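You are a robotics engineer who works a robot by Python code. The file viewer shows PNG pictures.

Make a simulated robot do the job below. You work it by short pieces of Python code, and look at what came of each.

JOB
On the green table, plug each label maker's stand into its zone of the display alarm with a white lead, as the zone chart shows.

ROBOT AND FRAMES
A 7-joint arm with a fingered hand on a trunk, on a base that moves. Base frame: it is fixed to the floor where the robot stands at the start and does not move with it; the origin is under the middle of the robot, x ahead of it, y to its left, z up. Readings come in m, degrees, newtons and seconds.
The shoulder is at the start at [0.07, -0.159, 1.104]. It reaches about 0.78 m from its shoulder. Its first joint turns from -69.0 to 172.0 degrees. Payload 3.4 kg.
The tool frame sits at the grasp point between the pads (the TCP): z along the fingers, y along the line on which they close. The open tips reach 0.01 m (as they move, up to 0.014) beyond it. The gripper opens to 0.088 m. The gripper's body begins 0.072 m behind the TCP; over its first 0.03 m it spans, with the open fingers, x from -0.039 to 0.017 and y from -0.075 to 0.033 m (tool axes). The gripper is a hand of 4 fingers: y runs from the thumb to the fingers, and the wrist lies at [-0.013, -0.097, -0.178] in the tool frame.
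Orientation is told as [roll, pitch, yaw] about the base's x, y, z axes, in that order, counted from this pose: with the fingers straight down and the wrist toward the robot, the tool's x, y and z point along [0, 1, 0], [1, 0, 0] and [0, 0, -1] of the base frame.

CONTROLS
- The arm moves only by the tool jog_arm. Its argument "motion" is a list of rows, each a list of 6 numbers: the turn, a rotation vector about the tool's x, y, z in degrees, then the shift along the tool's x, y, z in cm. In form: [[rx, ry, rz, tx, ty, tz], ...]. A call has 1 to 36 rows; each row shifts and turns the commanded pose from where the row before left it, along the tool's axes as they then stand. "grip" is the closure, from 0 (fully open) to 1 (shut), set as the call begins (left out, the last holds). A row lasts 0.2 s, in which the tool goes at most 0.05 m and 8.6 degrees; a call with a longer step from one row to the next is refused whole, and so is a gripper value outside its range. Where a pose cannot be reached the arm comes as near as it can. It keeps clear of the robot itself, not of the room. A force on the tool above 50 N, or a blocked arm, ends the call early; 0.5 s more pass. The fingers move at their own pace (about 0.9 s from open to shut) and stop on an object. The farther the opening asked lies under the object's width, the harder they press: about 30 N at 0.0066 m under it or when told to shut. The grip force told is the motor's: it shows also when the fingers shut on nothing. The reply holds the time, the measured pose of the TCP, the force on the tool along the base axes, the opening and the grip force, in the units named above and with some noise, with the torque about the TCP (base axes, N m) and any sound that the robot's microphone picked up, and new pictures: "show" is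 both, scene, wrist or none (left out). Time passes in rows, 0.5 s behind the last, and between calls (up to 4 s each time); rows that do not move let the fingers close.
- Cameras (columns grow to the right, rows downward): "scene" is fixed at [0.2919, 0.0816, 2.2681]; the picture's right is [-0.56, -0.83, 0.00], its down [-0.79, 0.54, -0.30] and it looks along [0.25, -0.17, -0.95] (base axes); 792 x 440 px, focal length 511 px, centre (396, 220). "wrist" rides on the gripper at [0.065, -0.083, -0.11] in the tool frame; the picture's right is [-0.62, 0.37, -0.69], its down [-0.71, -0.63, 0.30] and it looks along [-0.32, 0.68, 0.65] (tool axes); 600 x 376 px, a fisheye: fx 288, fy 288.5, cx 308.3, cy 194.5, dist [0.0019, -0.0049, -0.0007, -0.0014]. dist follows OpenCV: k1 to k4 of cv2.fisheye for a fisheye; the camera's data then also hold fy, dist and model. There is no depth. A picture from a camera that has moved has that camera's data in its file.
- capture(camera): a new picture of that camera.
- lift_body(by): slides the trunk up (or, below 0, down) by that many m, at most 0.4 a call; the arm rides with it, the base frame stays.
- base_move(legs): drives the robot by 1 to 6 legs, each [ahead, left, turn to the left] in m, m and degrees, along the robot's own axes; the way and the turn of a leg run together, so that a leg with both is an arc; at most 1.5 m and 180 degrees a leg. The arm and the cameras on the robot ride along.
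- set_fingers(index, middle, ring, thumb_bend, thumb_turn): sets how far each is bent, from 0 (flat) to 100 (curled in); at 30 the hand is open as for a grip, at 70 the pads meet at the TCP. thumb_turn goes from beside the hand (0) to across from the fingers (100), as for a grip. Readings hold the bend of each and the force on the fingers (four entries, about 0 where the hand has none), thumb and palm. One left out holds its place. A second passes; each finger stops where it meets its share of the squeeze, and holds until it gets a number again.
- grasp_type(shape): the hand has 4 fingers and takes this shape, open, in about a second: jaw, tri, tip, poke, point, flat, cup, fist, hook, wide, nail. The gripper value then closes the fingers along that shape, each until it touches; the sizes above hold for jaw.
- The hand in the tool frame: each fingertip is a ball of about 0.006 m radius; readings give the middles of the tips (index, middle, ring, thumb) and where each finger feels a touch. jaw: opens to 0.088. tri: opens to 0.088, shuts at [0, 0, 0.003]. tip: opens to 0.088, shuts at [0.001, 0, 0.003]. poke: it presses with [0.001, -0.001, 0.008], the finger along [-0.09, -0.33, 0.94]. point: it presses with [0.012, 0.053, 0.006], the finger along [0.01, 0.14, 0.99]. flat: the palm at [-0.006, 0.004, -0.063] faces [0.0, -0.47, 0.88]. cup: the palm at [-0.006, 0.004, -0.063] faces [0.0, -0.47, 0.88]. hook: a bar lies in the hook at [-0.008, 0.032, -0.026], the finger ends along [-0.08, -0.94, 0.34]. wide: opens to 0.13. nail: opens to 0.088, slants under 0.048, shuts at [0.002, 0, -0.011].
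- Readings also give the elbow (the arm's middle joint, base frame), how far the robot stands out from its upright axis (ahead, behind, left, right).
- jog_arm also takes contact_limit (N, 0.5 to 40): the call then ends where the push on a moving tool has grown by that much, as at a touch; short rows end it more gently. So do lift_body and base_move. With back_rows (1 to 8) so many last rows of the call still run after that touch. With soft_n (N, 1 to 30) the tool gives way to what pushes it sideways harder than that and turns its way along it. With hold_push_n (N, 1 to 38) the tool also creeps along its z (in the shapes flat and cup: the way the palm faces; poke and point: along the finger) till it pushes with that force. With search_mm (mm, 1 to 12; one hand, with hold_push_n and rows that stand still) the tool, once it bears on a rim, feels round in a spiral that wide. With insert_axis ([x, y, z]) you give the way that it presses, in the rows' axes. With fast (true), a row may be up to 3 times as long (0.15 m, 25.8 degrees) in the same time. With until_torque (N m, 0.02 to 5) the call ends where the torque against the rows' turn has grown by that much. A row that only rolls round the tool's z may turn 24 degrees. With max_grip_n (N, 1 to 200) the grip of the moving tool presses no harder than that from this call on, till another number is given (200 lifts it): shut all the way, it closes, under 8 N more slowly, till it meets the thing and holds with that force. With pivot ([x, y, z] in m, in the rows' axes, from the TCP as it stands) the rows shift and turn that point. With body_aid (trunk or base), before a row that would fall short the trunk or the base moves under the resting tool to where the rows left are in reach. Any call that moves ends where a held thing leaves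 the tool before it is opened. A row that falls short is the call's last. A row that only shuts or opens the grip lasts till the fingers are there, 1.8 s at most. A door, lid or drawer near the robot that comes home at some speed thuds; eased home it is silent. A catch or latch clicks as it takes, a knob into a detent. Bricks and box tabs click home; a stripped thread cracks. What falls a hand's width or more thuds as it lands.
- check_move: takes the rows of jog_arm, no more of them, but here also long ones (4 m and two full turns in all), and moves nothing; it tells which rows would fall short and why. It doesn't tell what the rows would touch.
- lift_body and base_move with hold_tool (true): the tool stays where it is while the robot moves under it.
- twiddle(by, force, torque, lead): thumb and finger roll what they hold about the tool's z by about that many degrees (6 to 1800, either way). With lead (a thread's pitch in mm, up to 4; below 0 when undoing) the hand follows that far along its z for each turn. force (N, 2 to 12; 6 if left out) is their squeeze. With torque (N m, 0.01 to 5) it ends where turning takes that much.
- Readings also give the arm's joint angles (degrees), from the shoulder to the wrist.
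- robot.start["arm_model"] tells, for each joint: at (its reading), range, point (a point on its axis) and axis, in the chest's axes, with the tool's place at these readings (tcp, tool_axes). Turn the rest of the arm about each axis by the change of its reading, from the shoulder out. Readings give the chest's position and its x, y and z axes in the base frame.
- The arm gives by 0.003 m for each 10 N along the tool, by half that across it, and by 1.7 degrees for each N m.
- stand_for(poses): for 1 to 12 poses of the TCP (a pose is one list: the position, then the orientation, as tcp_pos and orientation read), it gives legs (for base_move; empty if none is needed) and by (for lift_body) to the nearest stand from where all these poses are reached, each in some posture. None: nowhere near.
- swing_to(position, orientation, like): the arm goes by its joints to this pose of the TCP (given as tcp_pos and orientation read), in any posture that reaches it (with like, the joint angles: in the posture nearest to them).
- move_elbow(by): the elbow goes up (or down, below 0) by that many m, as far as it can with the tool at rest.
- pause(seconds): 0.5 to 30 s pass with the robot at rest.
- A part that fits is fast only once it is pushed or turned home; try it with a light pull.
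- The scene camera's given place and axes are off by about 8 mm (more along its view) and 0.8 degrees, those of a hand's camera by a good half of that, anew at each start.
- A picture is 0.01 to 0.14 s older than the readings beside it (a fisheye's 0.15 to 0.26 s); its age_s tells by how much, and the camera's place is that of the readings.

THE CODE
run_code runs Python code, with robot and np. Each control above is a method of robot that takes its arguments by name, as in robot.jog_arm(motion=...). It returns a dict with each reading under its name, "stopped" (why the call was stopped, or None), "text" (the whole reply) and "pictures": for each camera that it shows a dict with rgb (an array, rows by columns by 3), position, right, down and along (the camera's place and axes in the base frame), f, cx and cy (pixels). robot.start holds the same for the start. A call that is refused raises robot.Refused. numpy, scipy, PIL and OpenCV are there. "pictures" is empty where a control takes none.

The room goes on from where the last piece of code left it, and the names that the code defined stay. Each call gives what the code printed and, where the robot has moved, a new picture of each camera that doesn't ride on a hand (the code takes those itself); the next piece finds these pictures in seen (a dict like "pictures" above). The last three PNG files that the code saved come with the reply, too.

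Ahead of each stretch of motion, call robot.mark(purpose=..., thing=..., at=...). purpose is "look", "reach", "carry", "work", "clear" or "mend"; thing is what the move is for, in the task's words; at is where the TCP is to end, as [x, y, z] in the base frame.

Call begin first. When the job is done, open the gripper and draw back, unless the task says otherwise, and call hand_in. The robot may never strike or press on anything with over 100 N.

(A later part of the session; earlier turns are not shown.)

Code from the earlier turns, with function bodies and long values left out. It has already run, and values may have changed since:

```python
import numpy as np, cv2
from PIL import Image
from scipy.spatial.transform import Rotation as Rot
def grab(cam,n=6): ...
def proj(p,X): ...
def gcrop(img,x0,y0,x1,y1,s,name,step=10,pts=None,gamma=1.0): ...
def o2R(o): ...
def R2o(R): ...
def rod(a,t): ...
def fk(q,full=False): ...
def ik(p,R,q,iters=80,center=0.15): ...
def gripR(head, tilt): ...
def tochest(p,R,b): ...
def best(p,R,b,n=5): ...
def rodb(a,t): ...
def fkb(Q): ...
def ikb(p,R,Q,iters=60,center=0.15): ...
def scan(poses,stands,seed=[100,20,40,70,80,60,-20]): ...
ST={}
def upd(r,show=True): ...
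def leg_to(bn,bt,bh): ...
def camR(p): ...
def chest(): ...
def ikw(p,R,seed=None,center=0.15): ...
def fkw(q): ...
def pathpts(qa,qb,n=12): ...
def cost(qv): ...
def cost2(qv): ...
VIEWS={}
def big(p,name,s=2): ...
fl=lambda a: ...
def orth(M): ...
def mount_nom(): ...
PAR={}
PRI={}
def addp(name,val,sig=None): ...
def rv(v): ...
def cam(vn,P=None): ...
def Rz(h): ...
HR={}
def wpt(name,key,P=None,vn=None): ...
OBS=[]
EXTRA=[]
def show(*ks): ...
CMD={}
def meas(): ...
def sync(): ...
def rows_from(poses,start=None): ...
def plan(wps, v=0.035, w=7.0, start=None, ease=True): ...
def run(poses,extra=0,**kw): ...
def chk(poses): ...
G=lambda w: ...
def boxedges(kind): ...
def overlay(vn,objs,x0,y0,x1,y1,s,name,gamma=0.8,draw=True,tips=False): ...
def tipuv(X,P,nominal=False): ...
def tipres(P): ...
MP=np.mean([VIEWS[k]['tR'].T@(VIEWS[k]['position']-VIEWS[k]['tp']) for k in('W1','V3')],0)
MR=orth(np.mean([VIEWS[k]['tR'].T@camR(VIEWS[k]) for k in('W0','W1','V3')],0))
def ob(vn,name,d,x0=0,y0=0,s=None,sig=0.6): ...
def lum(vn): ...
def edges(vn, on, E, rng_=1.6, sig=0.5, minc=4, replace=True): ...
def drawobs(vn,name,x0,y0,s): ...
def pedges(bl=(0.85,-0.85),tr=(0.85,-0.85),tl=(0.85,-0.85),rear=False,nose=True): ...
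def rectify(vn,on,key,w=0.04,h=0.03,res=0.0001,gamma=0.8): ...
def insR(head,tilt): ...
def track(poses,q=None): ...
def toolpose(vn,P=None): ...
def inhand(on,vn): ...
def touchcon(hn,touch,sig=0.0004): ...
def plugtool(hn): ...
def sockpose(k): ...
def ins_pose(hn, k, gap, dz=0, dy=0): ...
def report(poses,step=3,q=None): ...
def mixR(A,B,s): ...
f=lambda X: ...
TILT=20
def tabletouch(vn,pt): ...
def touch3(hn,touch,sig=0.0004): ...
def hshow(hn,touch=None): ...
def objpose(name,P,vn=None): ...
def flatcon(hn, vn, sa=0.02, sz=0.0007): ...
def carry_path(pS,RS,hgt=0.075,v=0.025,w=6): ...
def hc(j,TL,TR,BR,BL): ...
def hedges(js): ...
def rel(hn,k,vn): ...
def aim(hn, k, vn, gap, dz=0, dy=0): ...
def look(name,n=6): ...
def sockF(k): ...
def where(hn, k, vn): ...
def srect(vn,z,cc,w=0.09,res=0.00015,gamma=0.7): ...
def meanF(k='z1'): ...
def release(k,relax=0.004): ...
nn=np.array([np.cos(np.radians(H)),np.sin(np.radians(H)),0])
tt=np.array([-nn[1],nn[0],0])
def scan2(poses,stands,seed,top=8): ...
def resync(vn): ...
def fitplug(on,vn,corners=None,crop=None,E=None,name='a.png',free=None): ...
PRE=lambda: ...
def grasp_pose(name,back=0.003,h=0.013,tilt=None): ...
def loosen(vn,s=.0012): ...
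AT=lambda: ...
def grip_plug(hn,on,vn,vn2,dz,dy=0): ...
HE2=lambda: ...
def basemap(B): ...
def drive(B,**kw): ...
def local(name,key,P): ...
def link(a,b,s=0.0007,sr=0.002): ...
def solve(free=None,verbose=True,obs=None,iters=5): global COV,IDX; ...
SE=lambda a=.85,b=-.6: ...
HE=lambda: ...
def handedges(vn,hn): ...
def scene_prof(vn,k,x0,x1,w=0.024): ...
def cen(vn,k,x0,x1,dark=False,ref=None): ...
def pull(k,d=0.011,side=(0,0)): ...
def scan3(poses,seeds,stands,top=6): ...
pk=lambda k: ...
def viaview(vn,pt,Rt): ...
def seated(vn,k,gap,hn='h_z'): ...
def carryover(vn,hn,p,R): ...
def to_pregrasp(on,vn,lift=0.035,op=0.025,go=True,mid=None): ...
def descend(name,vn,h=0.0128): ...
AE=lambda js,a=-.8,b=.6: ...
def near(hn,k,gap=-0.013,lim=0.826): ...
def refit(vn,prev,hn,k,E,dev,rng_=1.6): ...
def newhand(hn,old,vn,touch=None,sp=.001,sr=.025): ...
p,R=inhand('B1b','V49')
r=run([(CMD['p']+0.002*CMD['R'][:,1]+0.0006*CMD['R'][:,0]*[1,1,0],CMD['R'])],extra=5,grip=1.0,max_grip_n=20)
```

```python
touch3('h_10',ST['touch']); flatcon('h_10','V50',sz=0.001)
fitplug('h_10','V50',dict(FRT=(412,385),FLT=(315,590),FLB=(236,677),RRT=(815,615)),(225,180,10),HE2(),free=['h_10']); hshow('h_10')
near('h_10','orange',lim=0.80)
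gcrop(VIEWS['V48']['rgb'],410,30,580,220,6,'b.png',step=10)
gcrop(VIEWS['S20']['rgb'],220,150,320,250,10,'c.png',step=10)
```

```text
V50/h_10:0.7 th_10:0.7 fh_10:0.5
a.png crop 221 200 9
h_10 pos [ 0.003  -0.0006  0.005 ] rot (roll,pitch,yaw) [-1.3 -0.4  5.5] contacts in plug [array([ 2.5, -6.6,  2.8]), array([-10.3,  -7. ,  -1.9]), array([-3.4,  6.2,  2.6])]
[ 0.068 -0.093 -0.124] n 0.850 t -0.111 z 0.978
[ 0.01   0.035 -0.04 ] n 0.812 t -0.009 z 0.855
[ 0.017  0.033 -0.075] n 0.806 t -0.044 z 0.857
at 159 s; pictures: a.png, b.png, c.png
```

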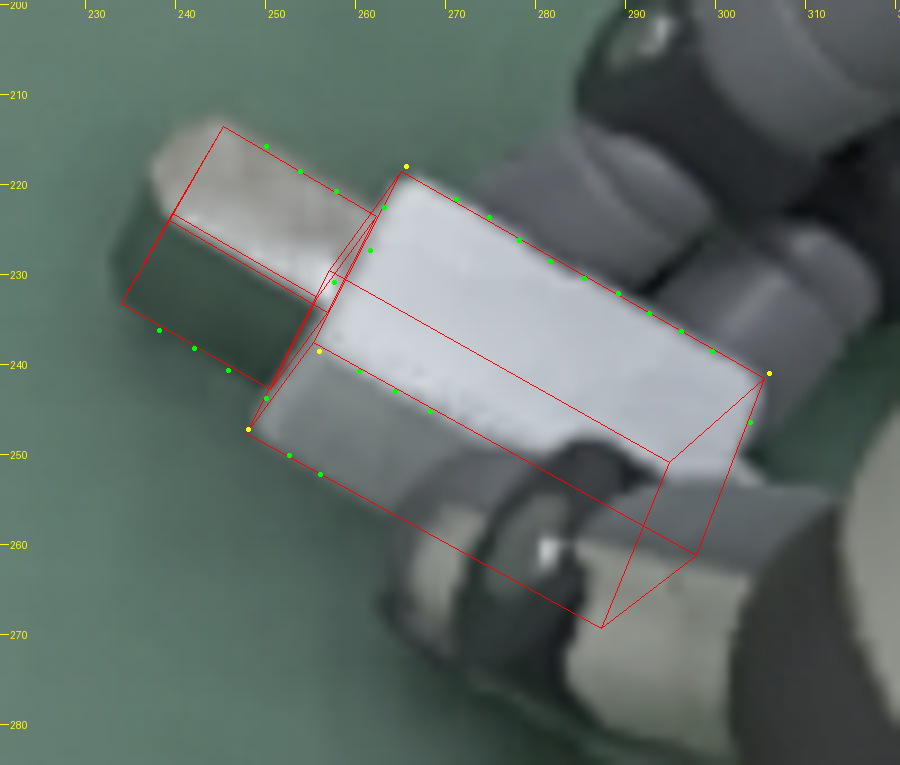

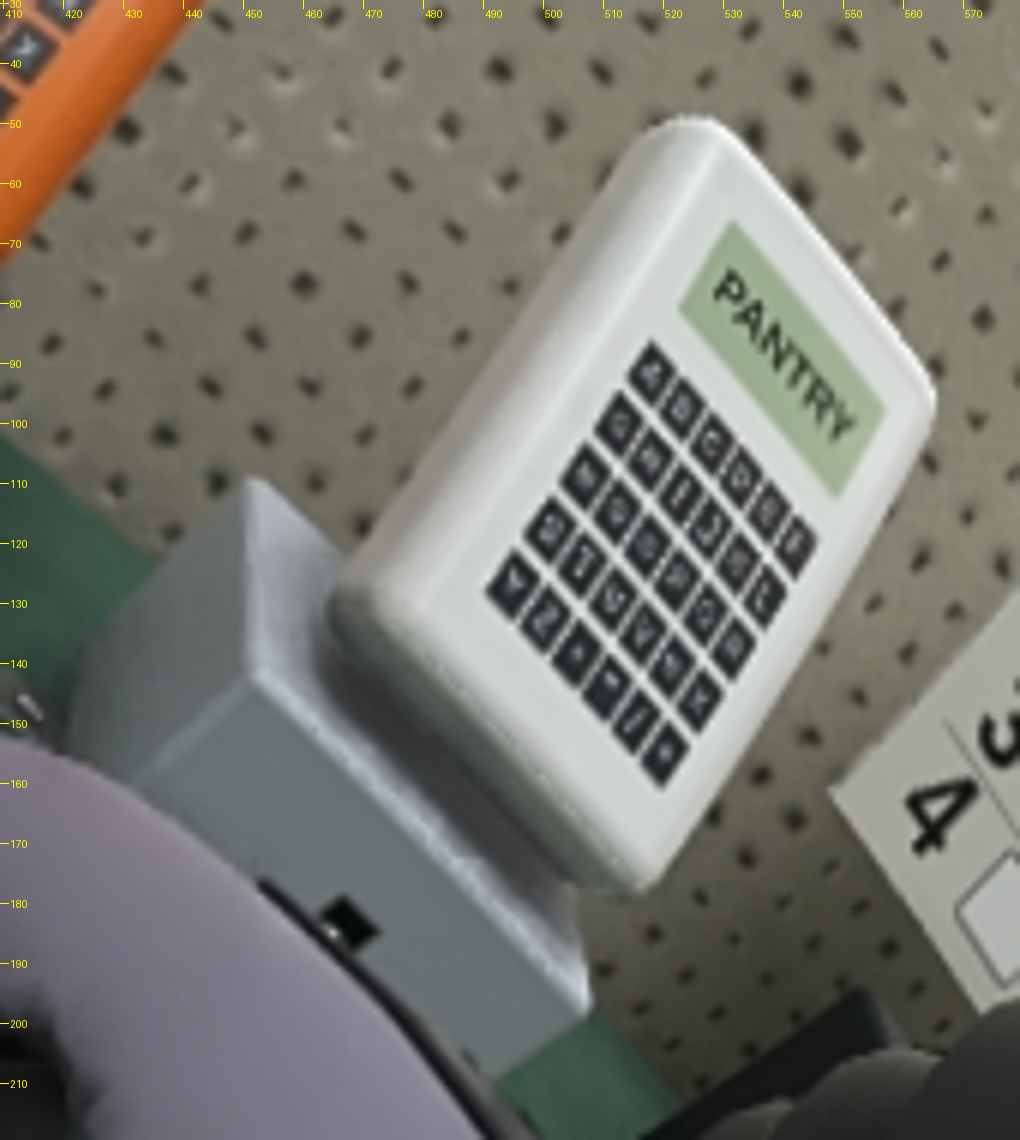

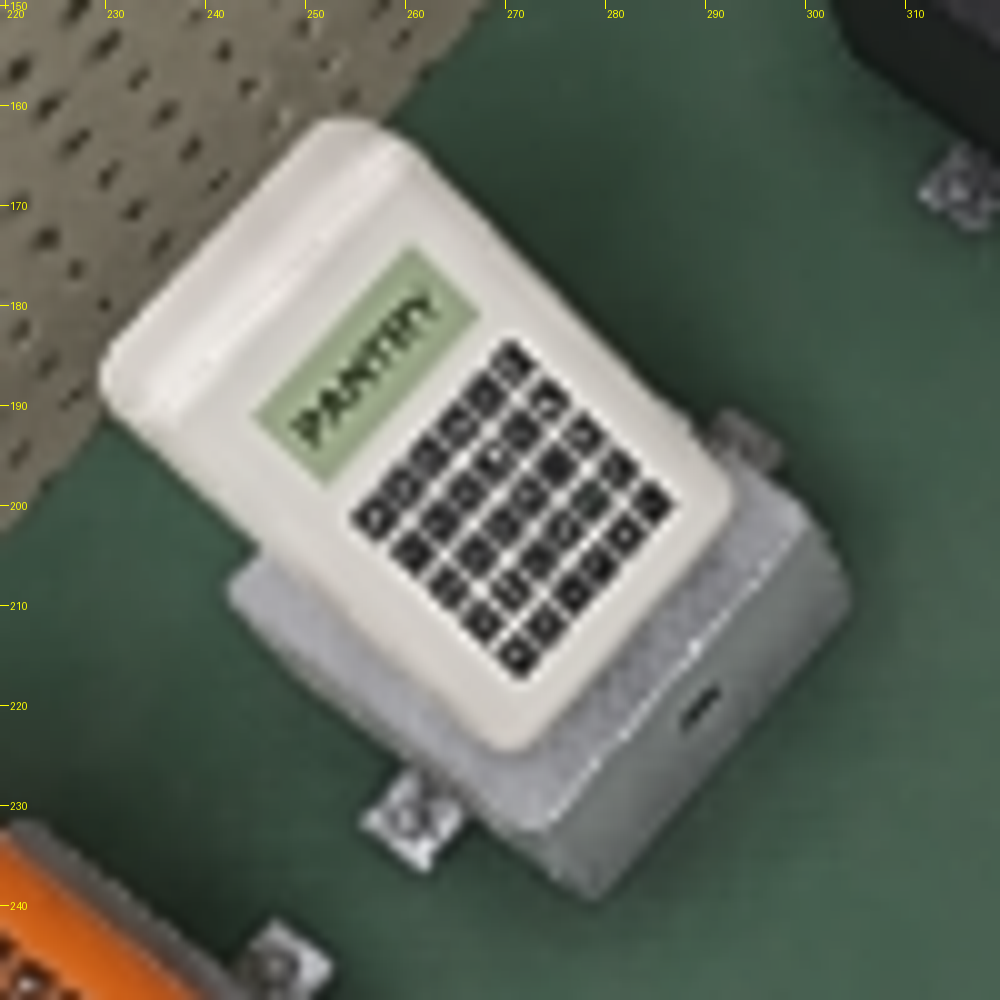

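```python
from scipy.optimize import least_squares
def tri3(obs):
    f=lambda X:np.concatenate([proj(cam(v),X)-np.array(u) for v,u in obs])
    o=least_squares(f,[0.88,0.11,1.0],x_scale=0.01);X=o.x;return 'n %.4f t %.4f z %.4f res %.1f'%(X@nn,X@tt,X[2],np.abs(o.fun).max())
W=lambda X,Y:('V48',(410+X/6-.5,30+Y/6-.5));S_=lambda X,Y:('S20',(220+X/10-.5,150+Y/10-.5))
for nm,a,b in(('keys BL',(484,592),(523,682)),('keys BR',(663,790),(676,505)),('keys TL',(651,338),(348,518)),('keys TR',(819,540),(511,336)),('lcd TL',(731,220),(252,415)),('lcd TR',(886,408),(412,245)),('BL corner',(390,630),(510,745)),('stand FLT',(252,682),(545,828))):
    print(nm,tri3([W(*a),S_(*b)]))
# the camera housing, from scene pictures
for vn,wv in(('S14','V41'),('S20','V47'),('S19','V46')):
    c=cam(wv)['position'];u=proj(cam(vn),c);print(vn,u,c)
u=proj(cam('S14'),cam('V41')['position']).round().astype(int);gcrop(VIEWS['S14']['rgb'],u[0]-25,u[1]-40,u[0]+45,u[1]+20,14,'a.png',step=10,gamma=0.6)
u=proj(cam('S20'),cam('V47')['position']).round().astype(int);gcrop(VIEWS['S20']['rgb'],u[0]-25,u[1]-25,u[0]+45,u[1]+35,14,'b.png',step=10,gamma=0.6)
```

```text
keys BL n 0.8506 t -0.1313 z 0.9663 res 0.7
keys BR n 0.8512 t -0.1950 z 0.9666 res 0.7
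keys TL n 0.8909 t -0.1311 z 1.0290 res 0.8
keys TR n 0.8913 t -0.1947 z 1.0293 res 1.0
lcd TL n 0.9134 t -0.1331 z 1.0632 res 1.0
lcd TR n 0.9123 t -0.1925 z 1.0640 res 1.1
BL corner n 0.8482 t -0.1215 z 0.9458 res 0.7
stand FLT n 0.8372 t -0.1067 z 0.9189 res 1.0
S14 [349.3489 352.4925] [0.4294 0.1563 0.9966]
S20 [399.9228  83.0294] [ 0.9821 -0.3716  0.9923]
S19 [381.6766  87.6051] [ 1.0093 -0.3255  0.9748]
at 159 s; pictures: a.png, b.png
```

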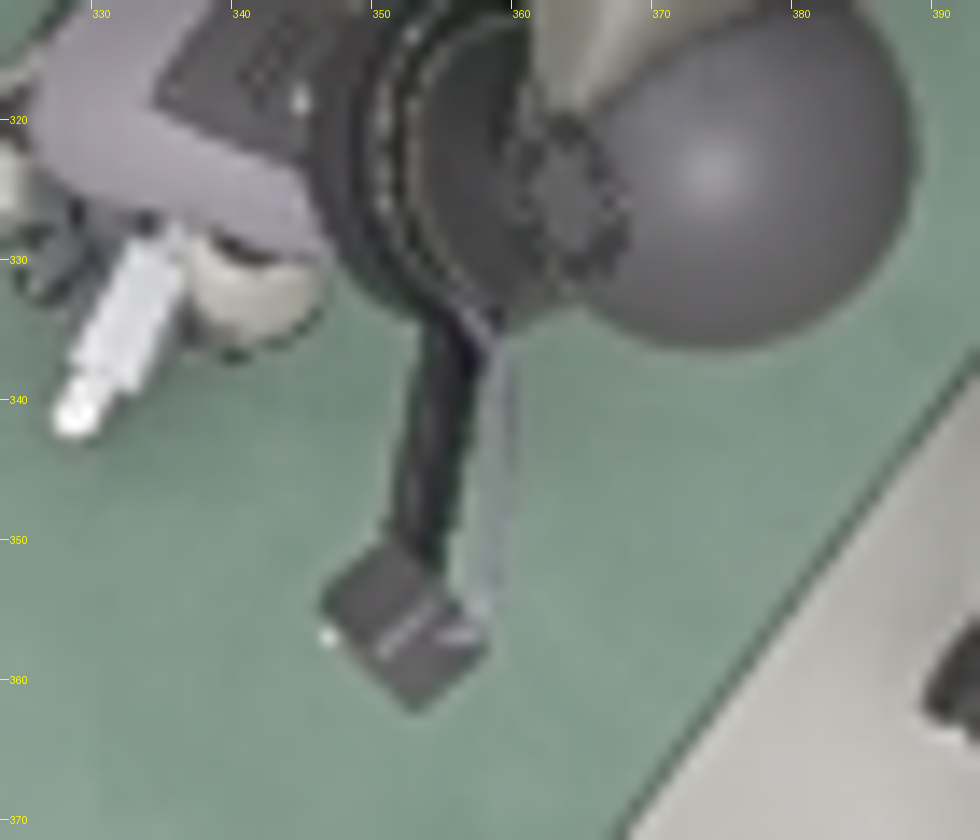

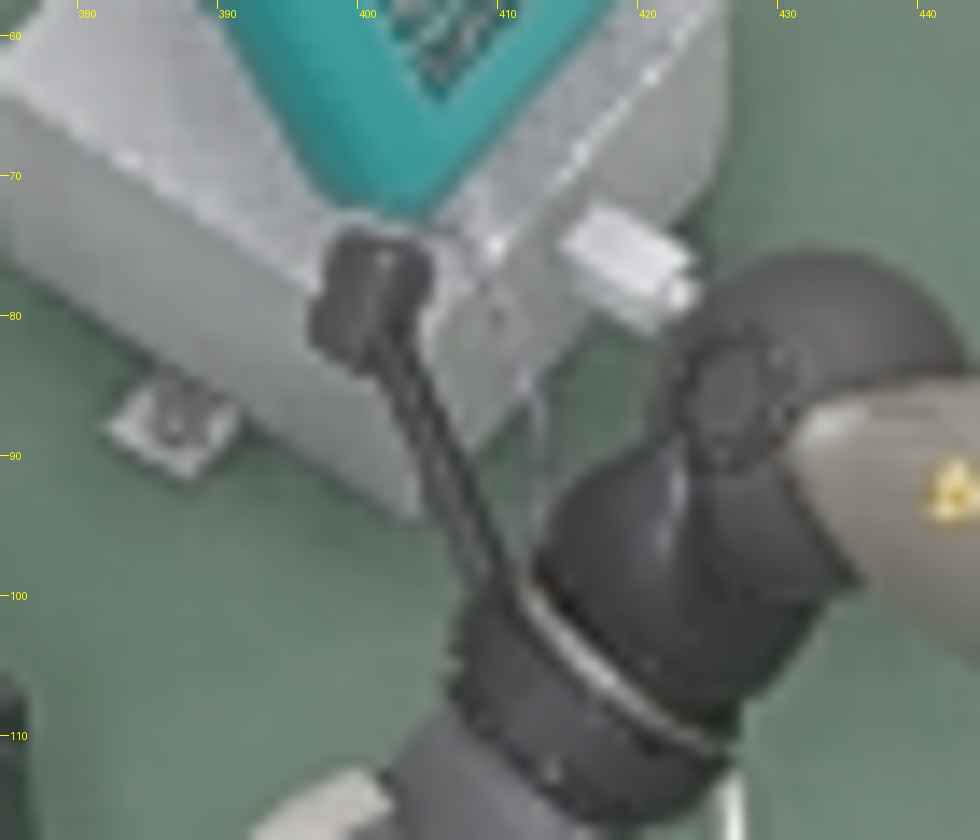

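```python
import itertools
CB=np.array([MP+MR@np.array([a*.010,b*.010,-0.011+c*.011]) for a,b,c in itertools.product(np.linspace(-1,1,5),repeat=3)])
ez=np.array([0,0,1.])
def lmdist(X,tc=-0.1635,hw=0.049,r=0.009):
    th=np.radians(32.8);up=np.sin(th)*nn+np.cos(th)*ez;bk=np.cos(th)*nn-np.sin(th)*ez
    o=0.851*nn+tc*tt+0.9665*ez+bk*0.02+up*0.062
    L=np.abs((X-o)@np.array([up,tt,bk]).T)-(np.array([0.092,hw,0.02])-r)
    return (np.linalg.norm(np.maximum(L,0),axis=1)+np.minimum(L.max(1),0)-r).min()
def lean(p,R,k,yaw=0,roll=0,pitch=0,piv=None):
    s,Rs=sockpose(k);piv=p if piv is None else piv
    D=Rs@Rot.from_euler('xyz',[roll,pitch,yaw],degrees=True).as_matrix()@Rs.T
    return piv+D@(p-piv),D@R
for gap in(0.004,-0.003,-0.008,-0.015):
    p,R=ins_pose('h_10','orange',gap)
    print(gap,[(y,ro,round(1000*lmdist((lambda a:a[0]+CB@a[1].T)(lean(p,R,'orange',y,ro))),1)) for y,ro in((0,0),(-2,0),(-4,0),(0,-2),(-2,-2),(-4,-2),(-4,-3),(-5,-3))])
pS,RS=ins_pose('h_10','orange',0.05,0.018)
p0,R0=CMD['p'],CMD['R']
ps_=plan([(p0+[0.001,0.002,0.035],R0),(p0+(pS-p0)*0.25+[0,0.01,0.10],mixR(R0,RS,0.3)),(p0+(pS-p0)*0.72+[0,0.005,0.075],mixR(R0,RS,0.8)),(pS,RS)],v=0.022,w=5.5);report(ps_,3);chk(ps_+plan([ins_pose('h_10','orange',-0.02)],start=ps_[-1]))
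```

```text
0.004 [(0, 0, np.float64(9.9)), (-2, 0, np.float64(13.1)), (-4, 0, np.float64(16.7)), (0, -2, np.float64(13.8)), (-2, -2, np.float64(16.7)), (-4, -2, np.float64(20.1)), (-4, -3, np.float64(21.9)), (-5, -3, np.float64(23.6))]
-0.003 [(0, 0, np.float64(5.0)), (-2, 0, np.float64(7.7)), (-4, 0, np.float64(11.1)), (0, -2, np.float64(9.2)), (-2, -2, np.float64(11.5)), (-4, -2, np.float64(14.6)), (-4, -3, np.float64(16.4)), (-5, -3, np.float64(18.1))]
-0.008 [(0, 0, np.float64(2.2)), (-2, 0, np.float64(4.1)), (-4, 0, np.float64(7.2)), (0, -2, np.float64(6.4)), (-2, -2, np.float64(8.1)), (-4, -2, np.float64(10.8)), (-4, -3, np.float64(12.7)), (-5, -3, np.float64(14.3))]
-0.015 [(0, 0, np.float64(-1.3)), (-2, 0, np.float64(-0.0)), (-4, 0, np.float64(2.0)), (0, -2, np.float64(2.8)), (-2, -2, np.float64(4.1)), (-4, -2, np.float64(5.9)), (-4, -3, np.float64(7.9)), (-5, -3, np.float64(9.2))]
0 [0.5607 0.1902 0.8714] n0.592 t0.005 hand zmin 0.062 nmax 0.629 [102.  -3.  68. 108.  50.  70. -42.] 0.0 elb [ 0.66 -0.12  1.16]
3 [0.5652 0.1957 0.9208] n0.598 t0.008 hand zmin 0.108 nmax 0.637 [105.   1.  74. 109.  58.  70. -43.] 0.0 elb [ 0.67 -0.14  1.17]
6 [0.5814 0.2085 0.9604] n0.617 t0.015 hand zmin 0.139 nmax 0.664 [106.   6.  80. 105.  67.  68. -40.] 0.0 elb [ 0.68 -0.16  1.18]
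9 [0.5996 0.2205 0.9746] n0.639 t0.021 hand zmin 0.143 nmax 0.687 [104.   9.  82. 101.  72.  63. -34.] 0.0 elb [ 0.69 -0.17  1.17]
12 [0.6157 0.2289 0.9743] n0.656 t0.024 hand zmin 0.130 nmax 0.703 [101.  11.  82.  99.  75.  58. -25.] 0.0 elb [ 0.7  -0.18  1.16]
15 [0.6323 0.2362 0.9737] n0.674 t0.026 hand zmin 0.115 nmax 0.713 [ 98.  14.  83.  97.  77.  52. -16.] 0.0 elb [ 0.7  -0.19  1.15]
18 [0.6505 0.2437 0.9724] n0.694 t0.027 hand zmin 0.103 nmax 0.724 [95. 15. 84. 95. 79. 47. -7.] 0.0 elb [ 0.71 -0.2   1.13]
21 [0.6713 0.2525 0.969 ] n0.717 t0.029 hand zmin 0.093 nmax 0.752 [92. 17. 84. 92. 80. 40.  3.] 0.0 elb [ 0.71 -0.2   1.11]
24 [0.6975 0.263  0.9282] n0.745 t0.031 hand zmin 0.045 nmax 0.778 [85. 16. 83. 86. 78. 31. 12.] 0.0 elb [ 0.71 -0.2   1.08]
26 [0.708  0.2672 0.9088] n0.756 t0.031 hand zmin 0.023 nmax 0.787 [82. 15. 82. 83. 78. 26. 15.] 0.0 elb [ 0.7  -0.2   1.07]
32 every row is in reach
fingertips at the last pose, as now bent (base frame): [[0.781, 0.291, 0.881], [0.768, 0.29, 0.881], [0.753, 0.236, 0.9], [0.776, 0.289, 0.902]]
at 159 s; pictures: scene
```

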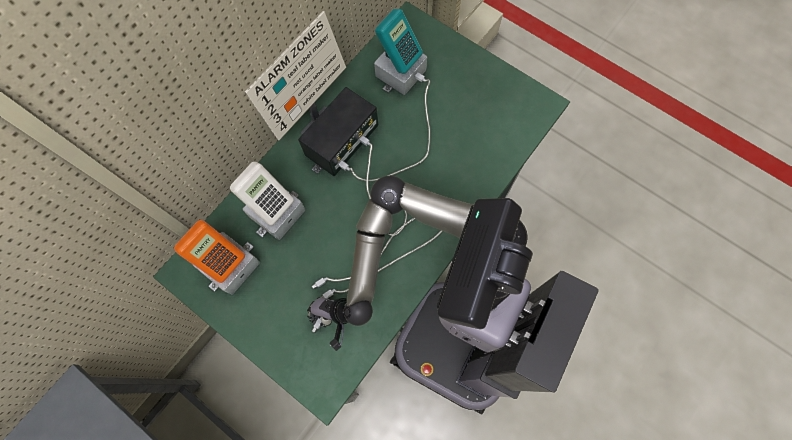

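```python
pS,RS=lean(*ins_pose('h_10','orange',0.048,0.018),'orange',-1,-1)
ps_=plan([(p0+[0.001,0.002,0.035],R0),(p0+(pS-p0)*0.22+[0,0.01,0.10],mixR(R0,RS,0.28)),(p0+(pS-p0)*0.68+[0,0.005,0.065],mixR(R0,RS,0.72)),(pS,RS)],v=0.022,w=5.5)
robot.mark(purpose='carry',thing="plug of the second white lead to the orange label maker's stand",at=fl(ins_pose('h_10','orange',-0.013)[0]))
r=run(ps_,extra=2);print(r['finger forces'],r['touch'],r['elbow'])
look('V51');resync('V51');big(VIEWS['V51'],'b.png')
addp('v_V51',PAR['v_V43'].copy(),[.005]*3+[.003]*3);loosen('V51',.005)
overlay('V51',['orange','h_10'],140,70,290,270,5,'a.png',gamma=0.7)
```

```text
t 164.4 stop None p [0.7107, 0.2657, 0.9083] o [-70.2, 84.8, -163.0] F [-0.2, -0.4, 0.7] T [0.0, -0.01, -0.02] w 0.0077 gf 20.1 q [72.0, 14.6, 95.7, 82.5, 68.0, 37.5, 12.0]
    ['mean force: [0.11, 0.29, -0.09]', 'touch: [[0.0082, 0.0062, 0.0031], [-0.0099, 0.0069, 0.0015], -, [-0.0014, -0.0082, 0.002]]', "joints allow a turn about the tool's z of: [180.0, -360.0]"]
   err mm [ 0.8 -2.1 -0.5] deg [-0.22 -0.4  -0.23]
[9.9, 9.9, 0.0, 0.1, 19.7, 0.0] [[0.0082, 0.0062, 0.0031], [-0.0099, 0.0069, 0.0015], None, [-0.0014, -0.0082, 0.002]] [0.6904, -0.201, 1.0283]
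a.png crop 140 70 5
at 165 s; pictures: scene, b.png, a.png
```

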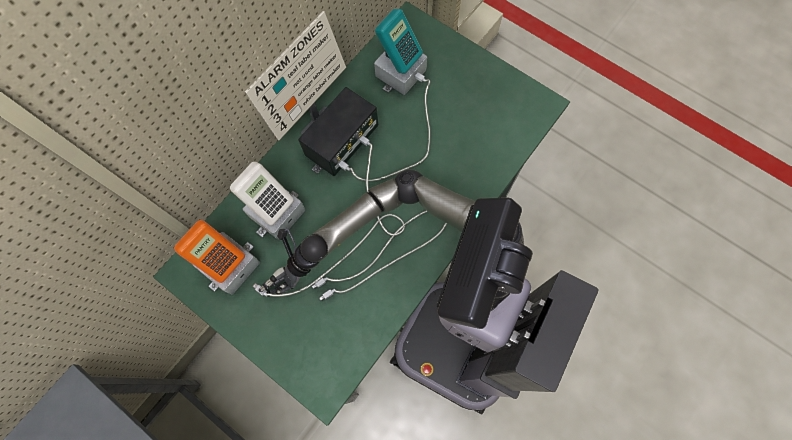

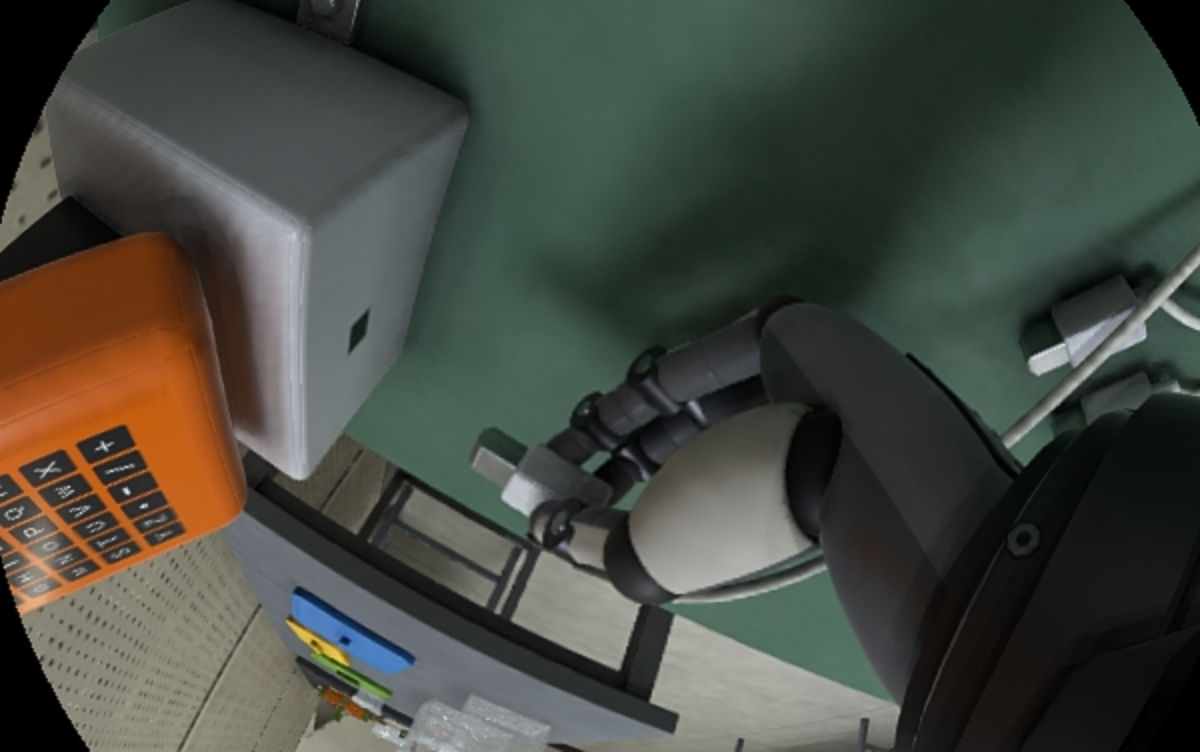

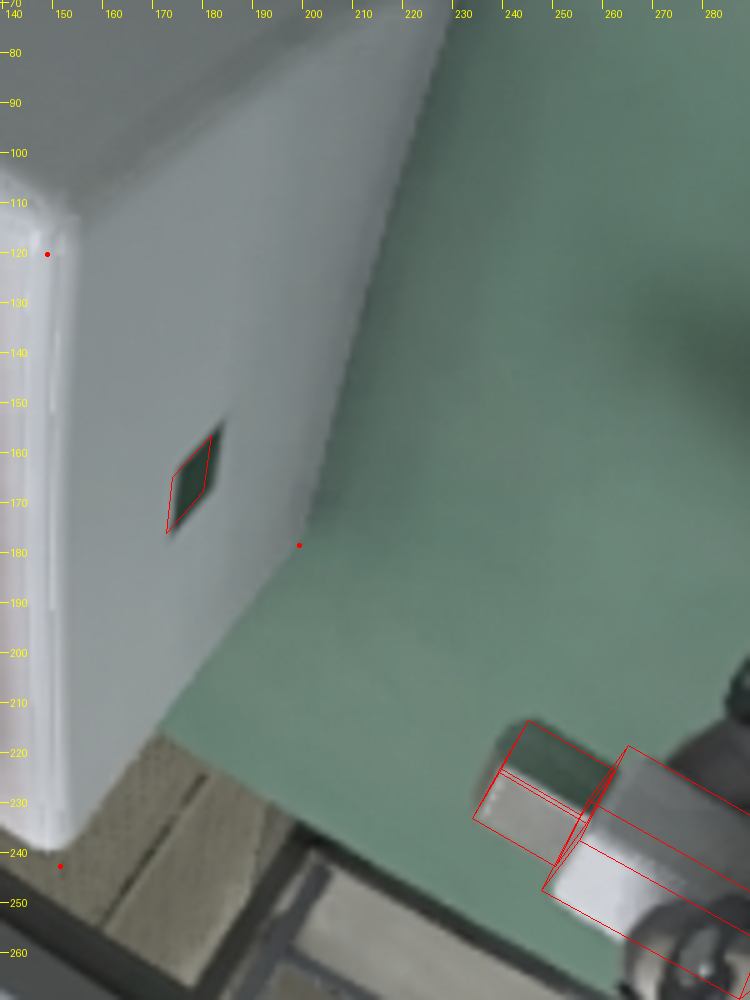

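```python
print(PAR['orange'],PRI['orange'],PAR['teal'],PAR['white'],PAR['al'],np.radians(18.3))
ob('V51','orange',hc(0,(167,545),(175,478),(226,415),(214,487)),140,70,5,0.8)
solve(['v_V51'],verbose=False)
for it in range(3):
    edges('V51','orange',SE(),rng_=2.0);solve(['v_V51','orange'],verbose=it==2)
print(PAR['orange'],PAR['v_V51'])
newhand('h_11','h_10','V51',sp=.0008,sr=.02)
rel('h_11','orange','V51')
overlay('V51',['orange'],140,40,250,250,5,'a.png',gamma=0.7);drawobs('V51','a.png',140,40,5)
overlay('V51',['h_11'],221,201,321,286,9,'b.png',gamma=0.6);drawobs('V51','b.png',221,201,9)
```

```text
[0.7833 0.2956 0.3155] (array([0.745 , 0.27  , 0.3142]), array([0.05, 0.05, 0.1 ])) [ 1.0345 -0.4653  0.3198] [0.8454 0.1056 0.313 ] [ 0.94   -0.1799  0.3189] 0.3193952531149623
S0/orange:0.7 V51/orange:0.6
[0.7833 0.2956 0.3119] [ 0.0004  0.0004 -0.0048  0.0021 -0.      0.0001]
V51/h_11:0.8 th_11:0.6
h_11 pos [ 0.0026 -0.0012  0.0044] rot (roll,pitch,yaw) [ 0.3 -1.4  4. ] contacts in plug [array([ 4.3, -7.7,  3.1]), array([-13.3,  -7.2,  -1.2]), array([-4.1,  7.3,  1. ])]
tip in socket frame mm [-47.53  -2.94  13.7 ] rot [ 0.4  1.1 -2. ]
a.png crop 140 40 5
b.png crop 221 201 9
at 165 s; pictures: a.png, b.png
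```

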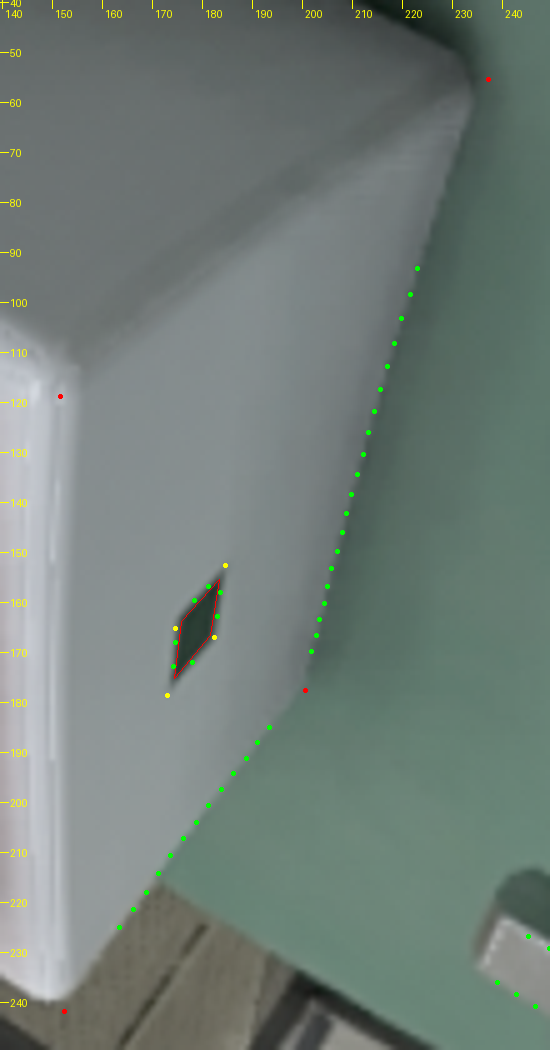

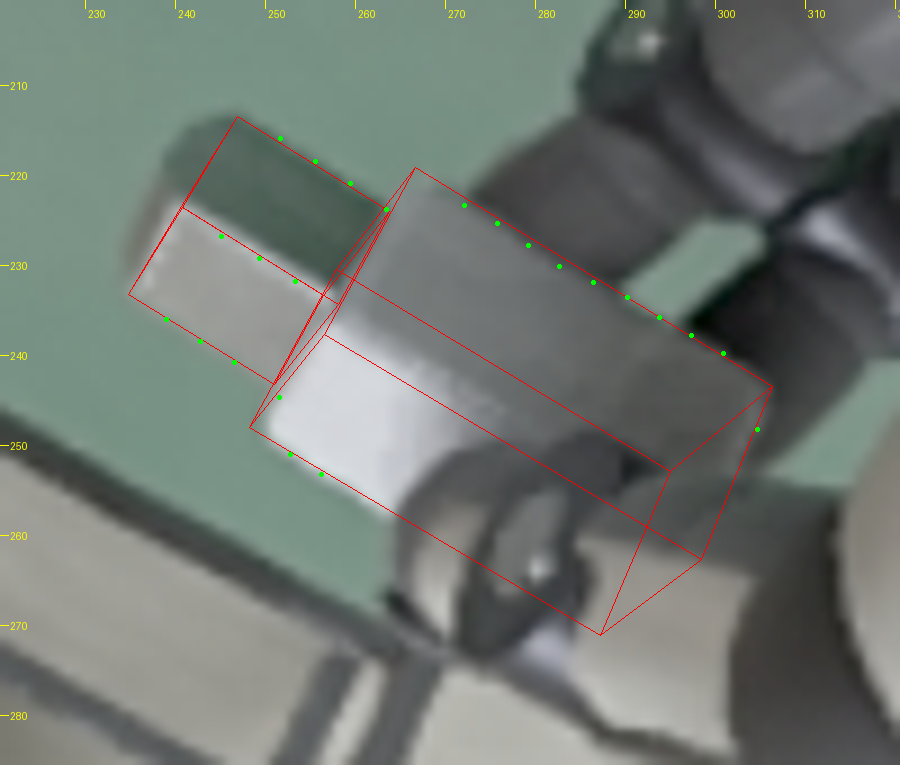

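```python
def aim2(hn,k,vn,gap,dz=0,dy=0,yaw=0,roll=0,pitch=0):
    s,Rs=sockpose(k);return viaview(vn,*lean(*ins_pose(hn,k,gap,dz,dy),k,yaw,roll,pitch,piv=s+Rs@[-gap,dy,dz]))
pa,Ra=aim2('h_11','orange','V51',0.012,0,0,-1,-1.2)
pm,Rm=aim2('h_11','orange','V51',0.026,0.002,0,-1,-1.2)
ps_=plan([(pm,mixR(CMD['R'],Ra,0.8)),(pa,Ra)],v=0.005,w=2);report(ps_,4)
r=run(ps_,extra=2,contact_limit=3);print(r['finger forces'],r['touch'])
look('V52');resync('V52')
addp('v_V52',PAR['v_V51'].copy(),[.005]*3+[.003]*3);loosen('V52',.005);link('V51','V52')
newhand('h_12','h_11','V52',sp=.0007,sr=.015)
for it in range(4):
    edges('V52','orange',SE(),rng_=2.5 if it==0 else 1.6);solve(['v_V52','v_V51','orange'],verbose=it==3)
print(PAR['v_V52'],PAR['v_V51']);rel('h_12','orange','V52')
overlay('V52',['orange','h_12'],170,130,300,280,7,'a.png',gamma=0.7);drawobs('V52','a.png',170,130,7)
VIEWS['S21']=grab('scene',10);s,Rs=sockpose('orange')
im=np.hstack([srect('S21',s[2],s-0.02*Rs[:,0]),srect('S20',s[2],s-0.02*Rs[:,0])]);Image.fromarray(im).save('c.png')
print('socket',cen('S20','orange',-0.002,0.002,dark=True),cen('S21','orange',-0.002,0.002,dark=True))
for a,b in((-0.024,-0.016),(-0.034,-0.028)): print(a,b,cen('S21','orange',a,b,ref='S20'))
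```

```text
0 [0.7119 0.2671 0.9081] n0.760 t0.030 hand zmin 0.024 nmax 0.787 [73. 14. 94. 82. 70. 36. 12.] 0.0 elb [ 0.69 -0.2   1.03]
4 [0.7259 0.2736 0.8985] n0.775 t0.032 hand zmin 0.015 nmax 0.803 [76. 13. 89. 76. 77. 33.  6.] 0.0 elb [ 0.69 -0.19  1.04]
8 [0.7422 0.2792 0.8951] n0.792 t0.032 hand zmin 0.012 nmax 0.820 [78. 11. 87. 70. 85. 31. -1.] 0.0 elb [ 0.69 -0.18  1.05]
9 [0.7439 0.2796 0.895 ] n0.794 t0.032 hand zmin 0.012 nmax 0.822 [78. 11. 87. 70. 86. 31. -2.] 0.0 elb [ 0.69 -0.18  1.05]
t 167.1 stop None p [0.7454, 0.2791, 0.8949] o [-50.1, 85.5, -142.0] F [-0.6, 0.5, 0.0] T [0.0, -0.02, 0.03] w 0.0071 gf 20.2 q [72.1, 10.4, 96.2, 70.1, 77.9, 36.6, -2.8]
    ['mean force: [-0.33, -0.23, -0.55]', 'touch: [[0.009, 0.0036, 0.002], [-0.0084, 0.0074, 0.003], -, [-0.0014, -0.0079, 0.0029]]', "joints allow a turn about the tool's z of: [70.0, -170.0]"]
   err mm [ 1.5 -0.5 -0.1] deg [-0.04  0.16 -0.08]
[9.5, 9.7, 0.0, 0.1, 18.9, 0.0] [[0.009, 0.0036, 0.002], [-0.0084, 0.0074, 0.003], None, [-0.0014, -0.0079, 0.0029]]
V52/h_12:0.7 th_12:2.9
h_12 pos [ 0.0015 -0.0017  0.0044] rot (roll,pitch,yaw) [-0.1 -1.3  4.8] contacts in plug [array([ 5.8, -5.8,  4.6]), array([-10.6,  -8.2,  -1.9]), array([-2.7,  6.5,  0.5])]
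S0/orange:0.7 V51/orange:0.7 V51/h_11:0.8 V52/h_12:0.7 V52/orange:0.6 lV51V52:0.6
[ 0.0002 -0.0013 -0.0043  0.0007  0.0002 -0.0011] [ 0.0004 -0.0009 -0.0039  0.0012 -0.0008  0.0012]
tip in socket frame mm [-13.09  -1.19   1.69] rot [-1.6 -0.7 -1.3]
a.png crop 170 130 7
socket 0.3 -0.29
-0.024 -0.016 (array([ 6.6, -4.8]), np.float64(0.9))
-0.034 -0.028 (array([ 9.4, -6.6]), np.float64(1.4))
at 167 s; pictures: scene, a.png, c.png
```

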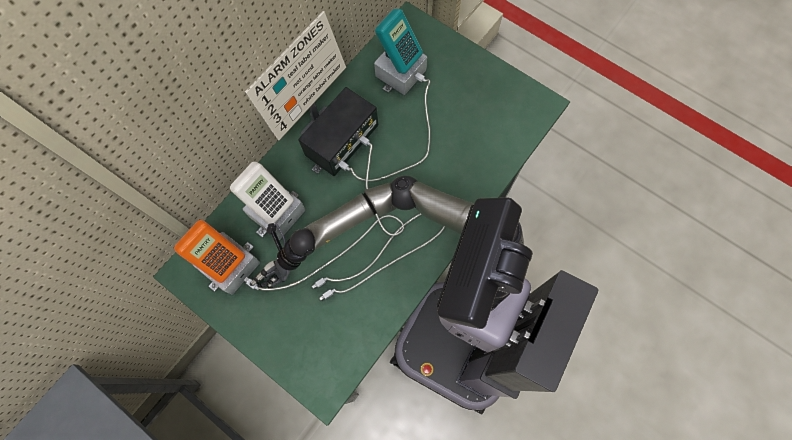

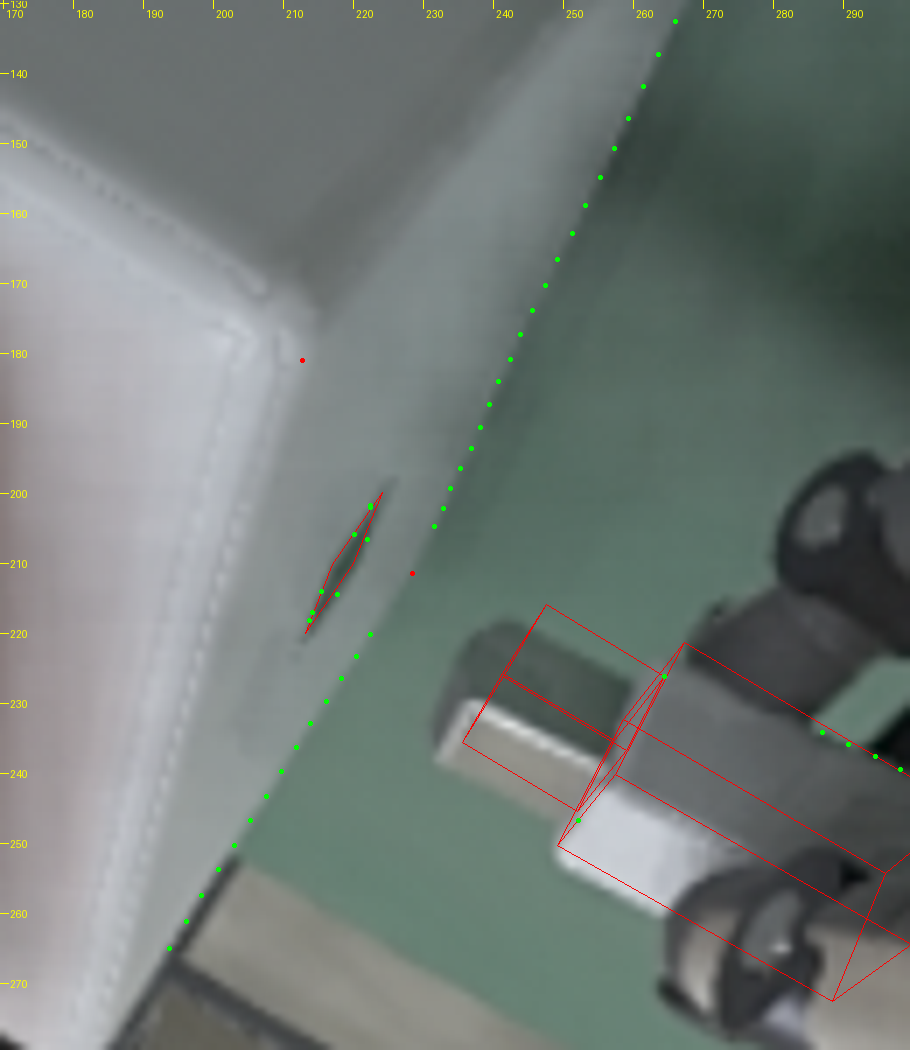

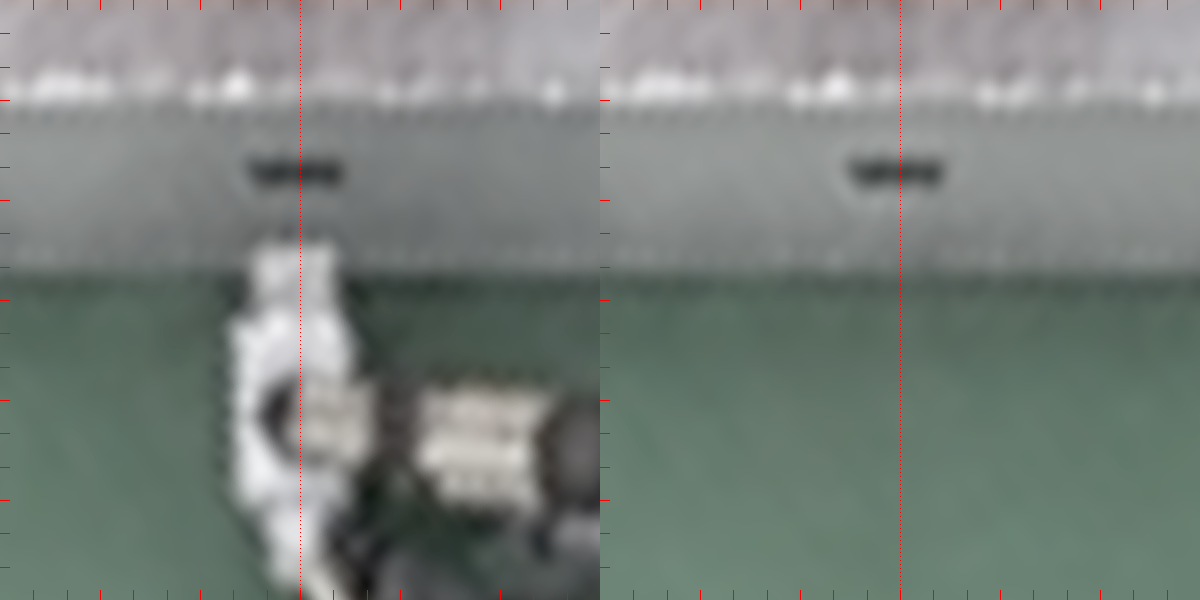

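```python
print(ST['fingertips'],VIEWS['V51']['tips'],ST['finger bends'] if 'finger bends' in ST else list(ST.keys()))
look('V53')
overlay('V53',[],222,190,322,285,10,'a.png',gamma=0.55,draw=False)
overlay('V51',[],222,190,322,285,10,'b.png',gamma=0.55,draw=False)
```

```text
[[0.0086, 0.0079, 0.0034], [-0.0078, 0.0097, 0.0028], [-0.0208, -0.0028, -0.0548], [-0.001, -0.0128, 0.0018]] [[ 0.0081  0.0093  0.0036]
 [-0.0078  0.0097  0.0028]
 [-0.0208 -0.0028 -0.0548]
 [-0.0009 -0.0113  0.0018]] ['stopped', 'text', 'clock', 'tcp_pos', 'orientation', 'contact_force', 'torque', 'width', 'grasp_force', 'shape', 'bend', 'finger forces', 'fingertips', 'joint angles', 'elbow', 'trunk travel left (down, up)', 'robot x, y, heading', 'stands out', 'chest position', 'chest axes', 'arm_model', "joints allow a turn about the tool's z of", 'touch', 'mean force', 'stopped in row 7', 'stopped in row 13', 'the tool went since the first touch', 'stopped in row 6', 'stopped in row 15', 'heard']
a.png crop 222 190 10
b.png crop 222 190 10
at 167 s; pictures: a.png, b.png
```

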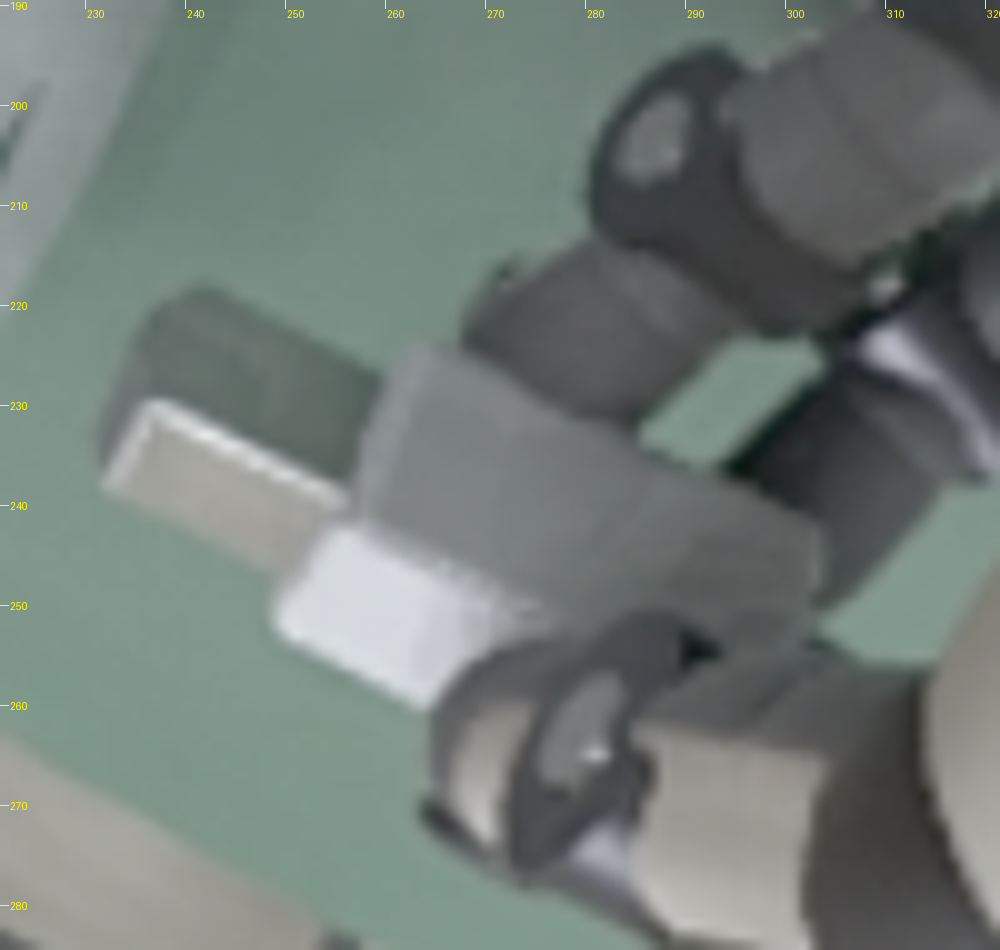

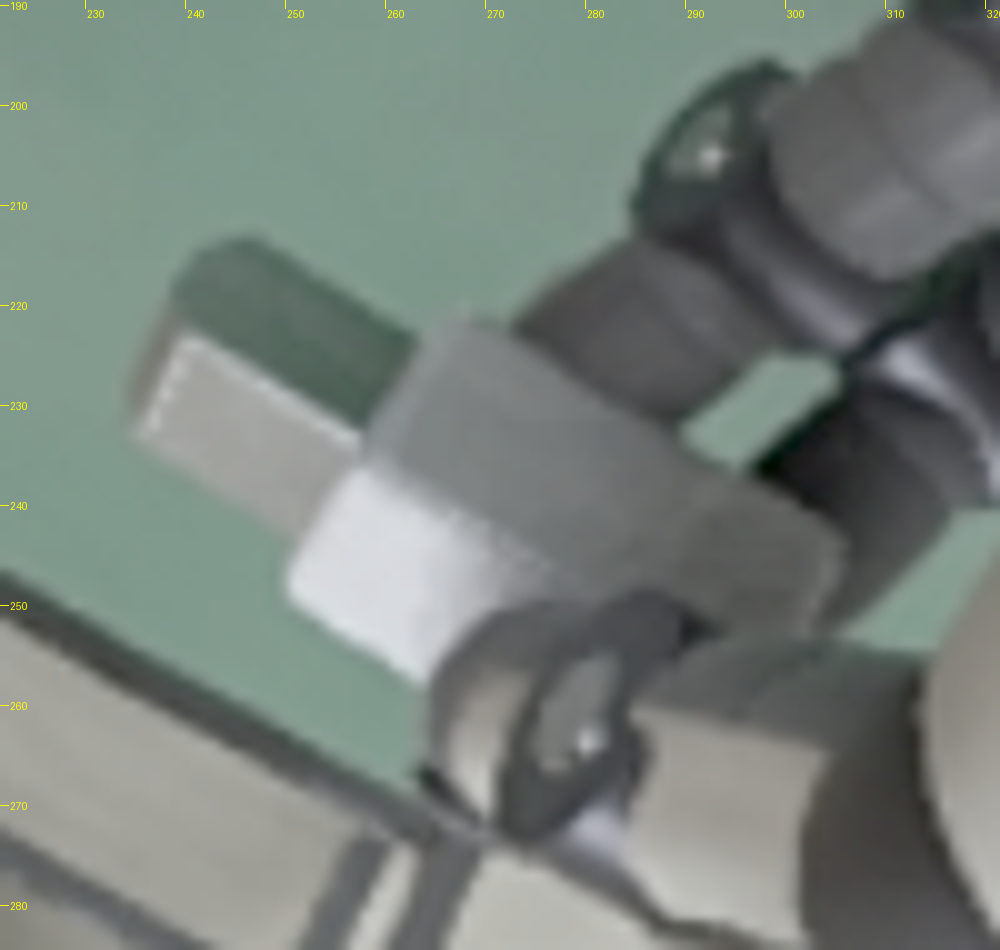

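```python
OBS[:]=[o for o in OBS if o['o']!='h_12'];EXTRA[:]=[e for e in EXTRA if e[0]!='th_12']
addp('h_12',PAR['h_11'].copy(),[.003]*3+[.15]*3);touch3('h_12',ST['touch'],0.0008)
EXTRA[-1]=(EXTRA[-1][0],(lambda P,f=EXTRA[-1][1]:f(P)*[1,0.4]),EXTRA[-1][2])
ob('V52','h_12',dict(FRT=(415,330),FLT=(330,518),FLB=(262,615),RRT=(828,525)),222,190,10,1.0);solve(['h_12'],verbose=False)
for it in range(4):
    handedges('V52','h_12');solve(['h_12'],verbose=it==3)
hshow('h_12');rel('h_12','orange','V52');print(np.sqrt(np.diag(COV)))
overlay('V52',['h_12'],222,190,322,285,10,'a.png',gamma=0.55,tips=True);drawobs('V52','a.png',222,190,10)
```

```text
V52/h_12:0.9 th_12:0.6
h_12 pos [ 0.0024 -0.0022  0.0051] rot (roll,pitch,yaw) [-1.8 -0.4  9.4] contacts in plug [array([ 4.1, -6.7,  5. ]), array([-12.3,  -7.6,  -1.9]), array([-3.4,  6.3,  1. ])]
tip in socket frame mm [-12.05  -0.28   4.14] rot [-3.2 -5.2 -0.3]
[0.0005 0.0006 0.0008 0.0163 0.0382 0.0234]
a.png crop 222 190 10
at 167 s; pictures: a.png
```

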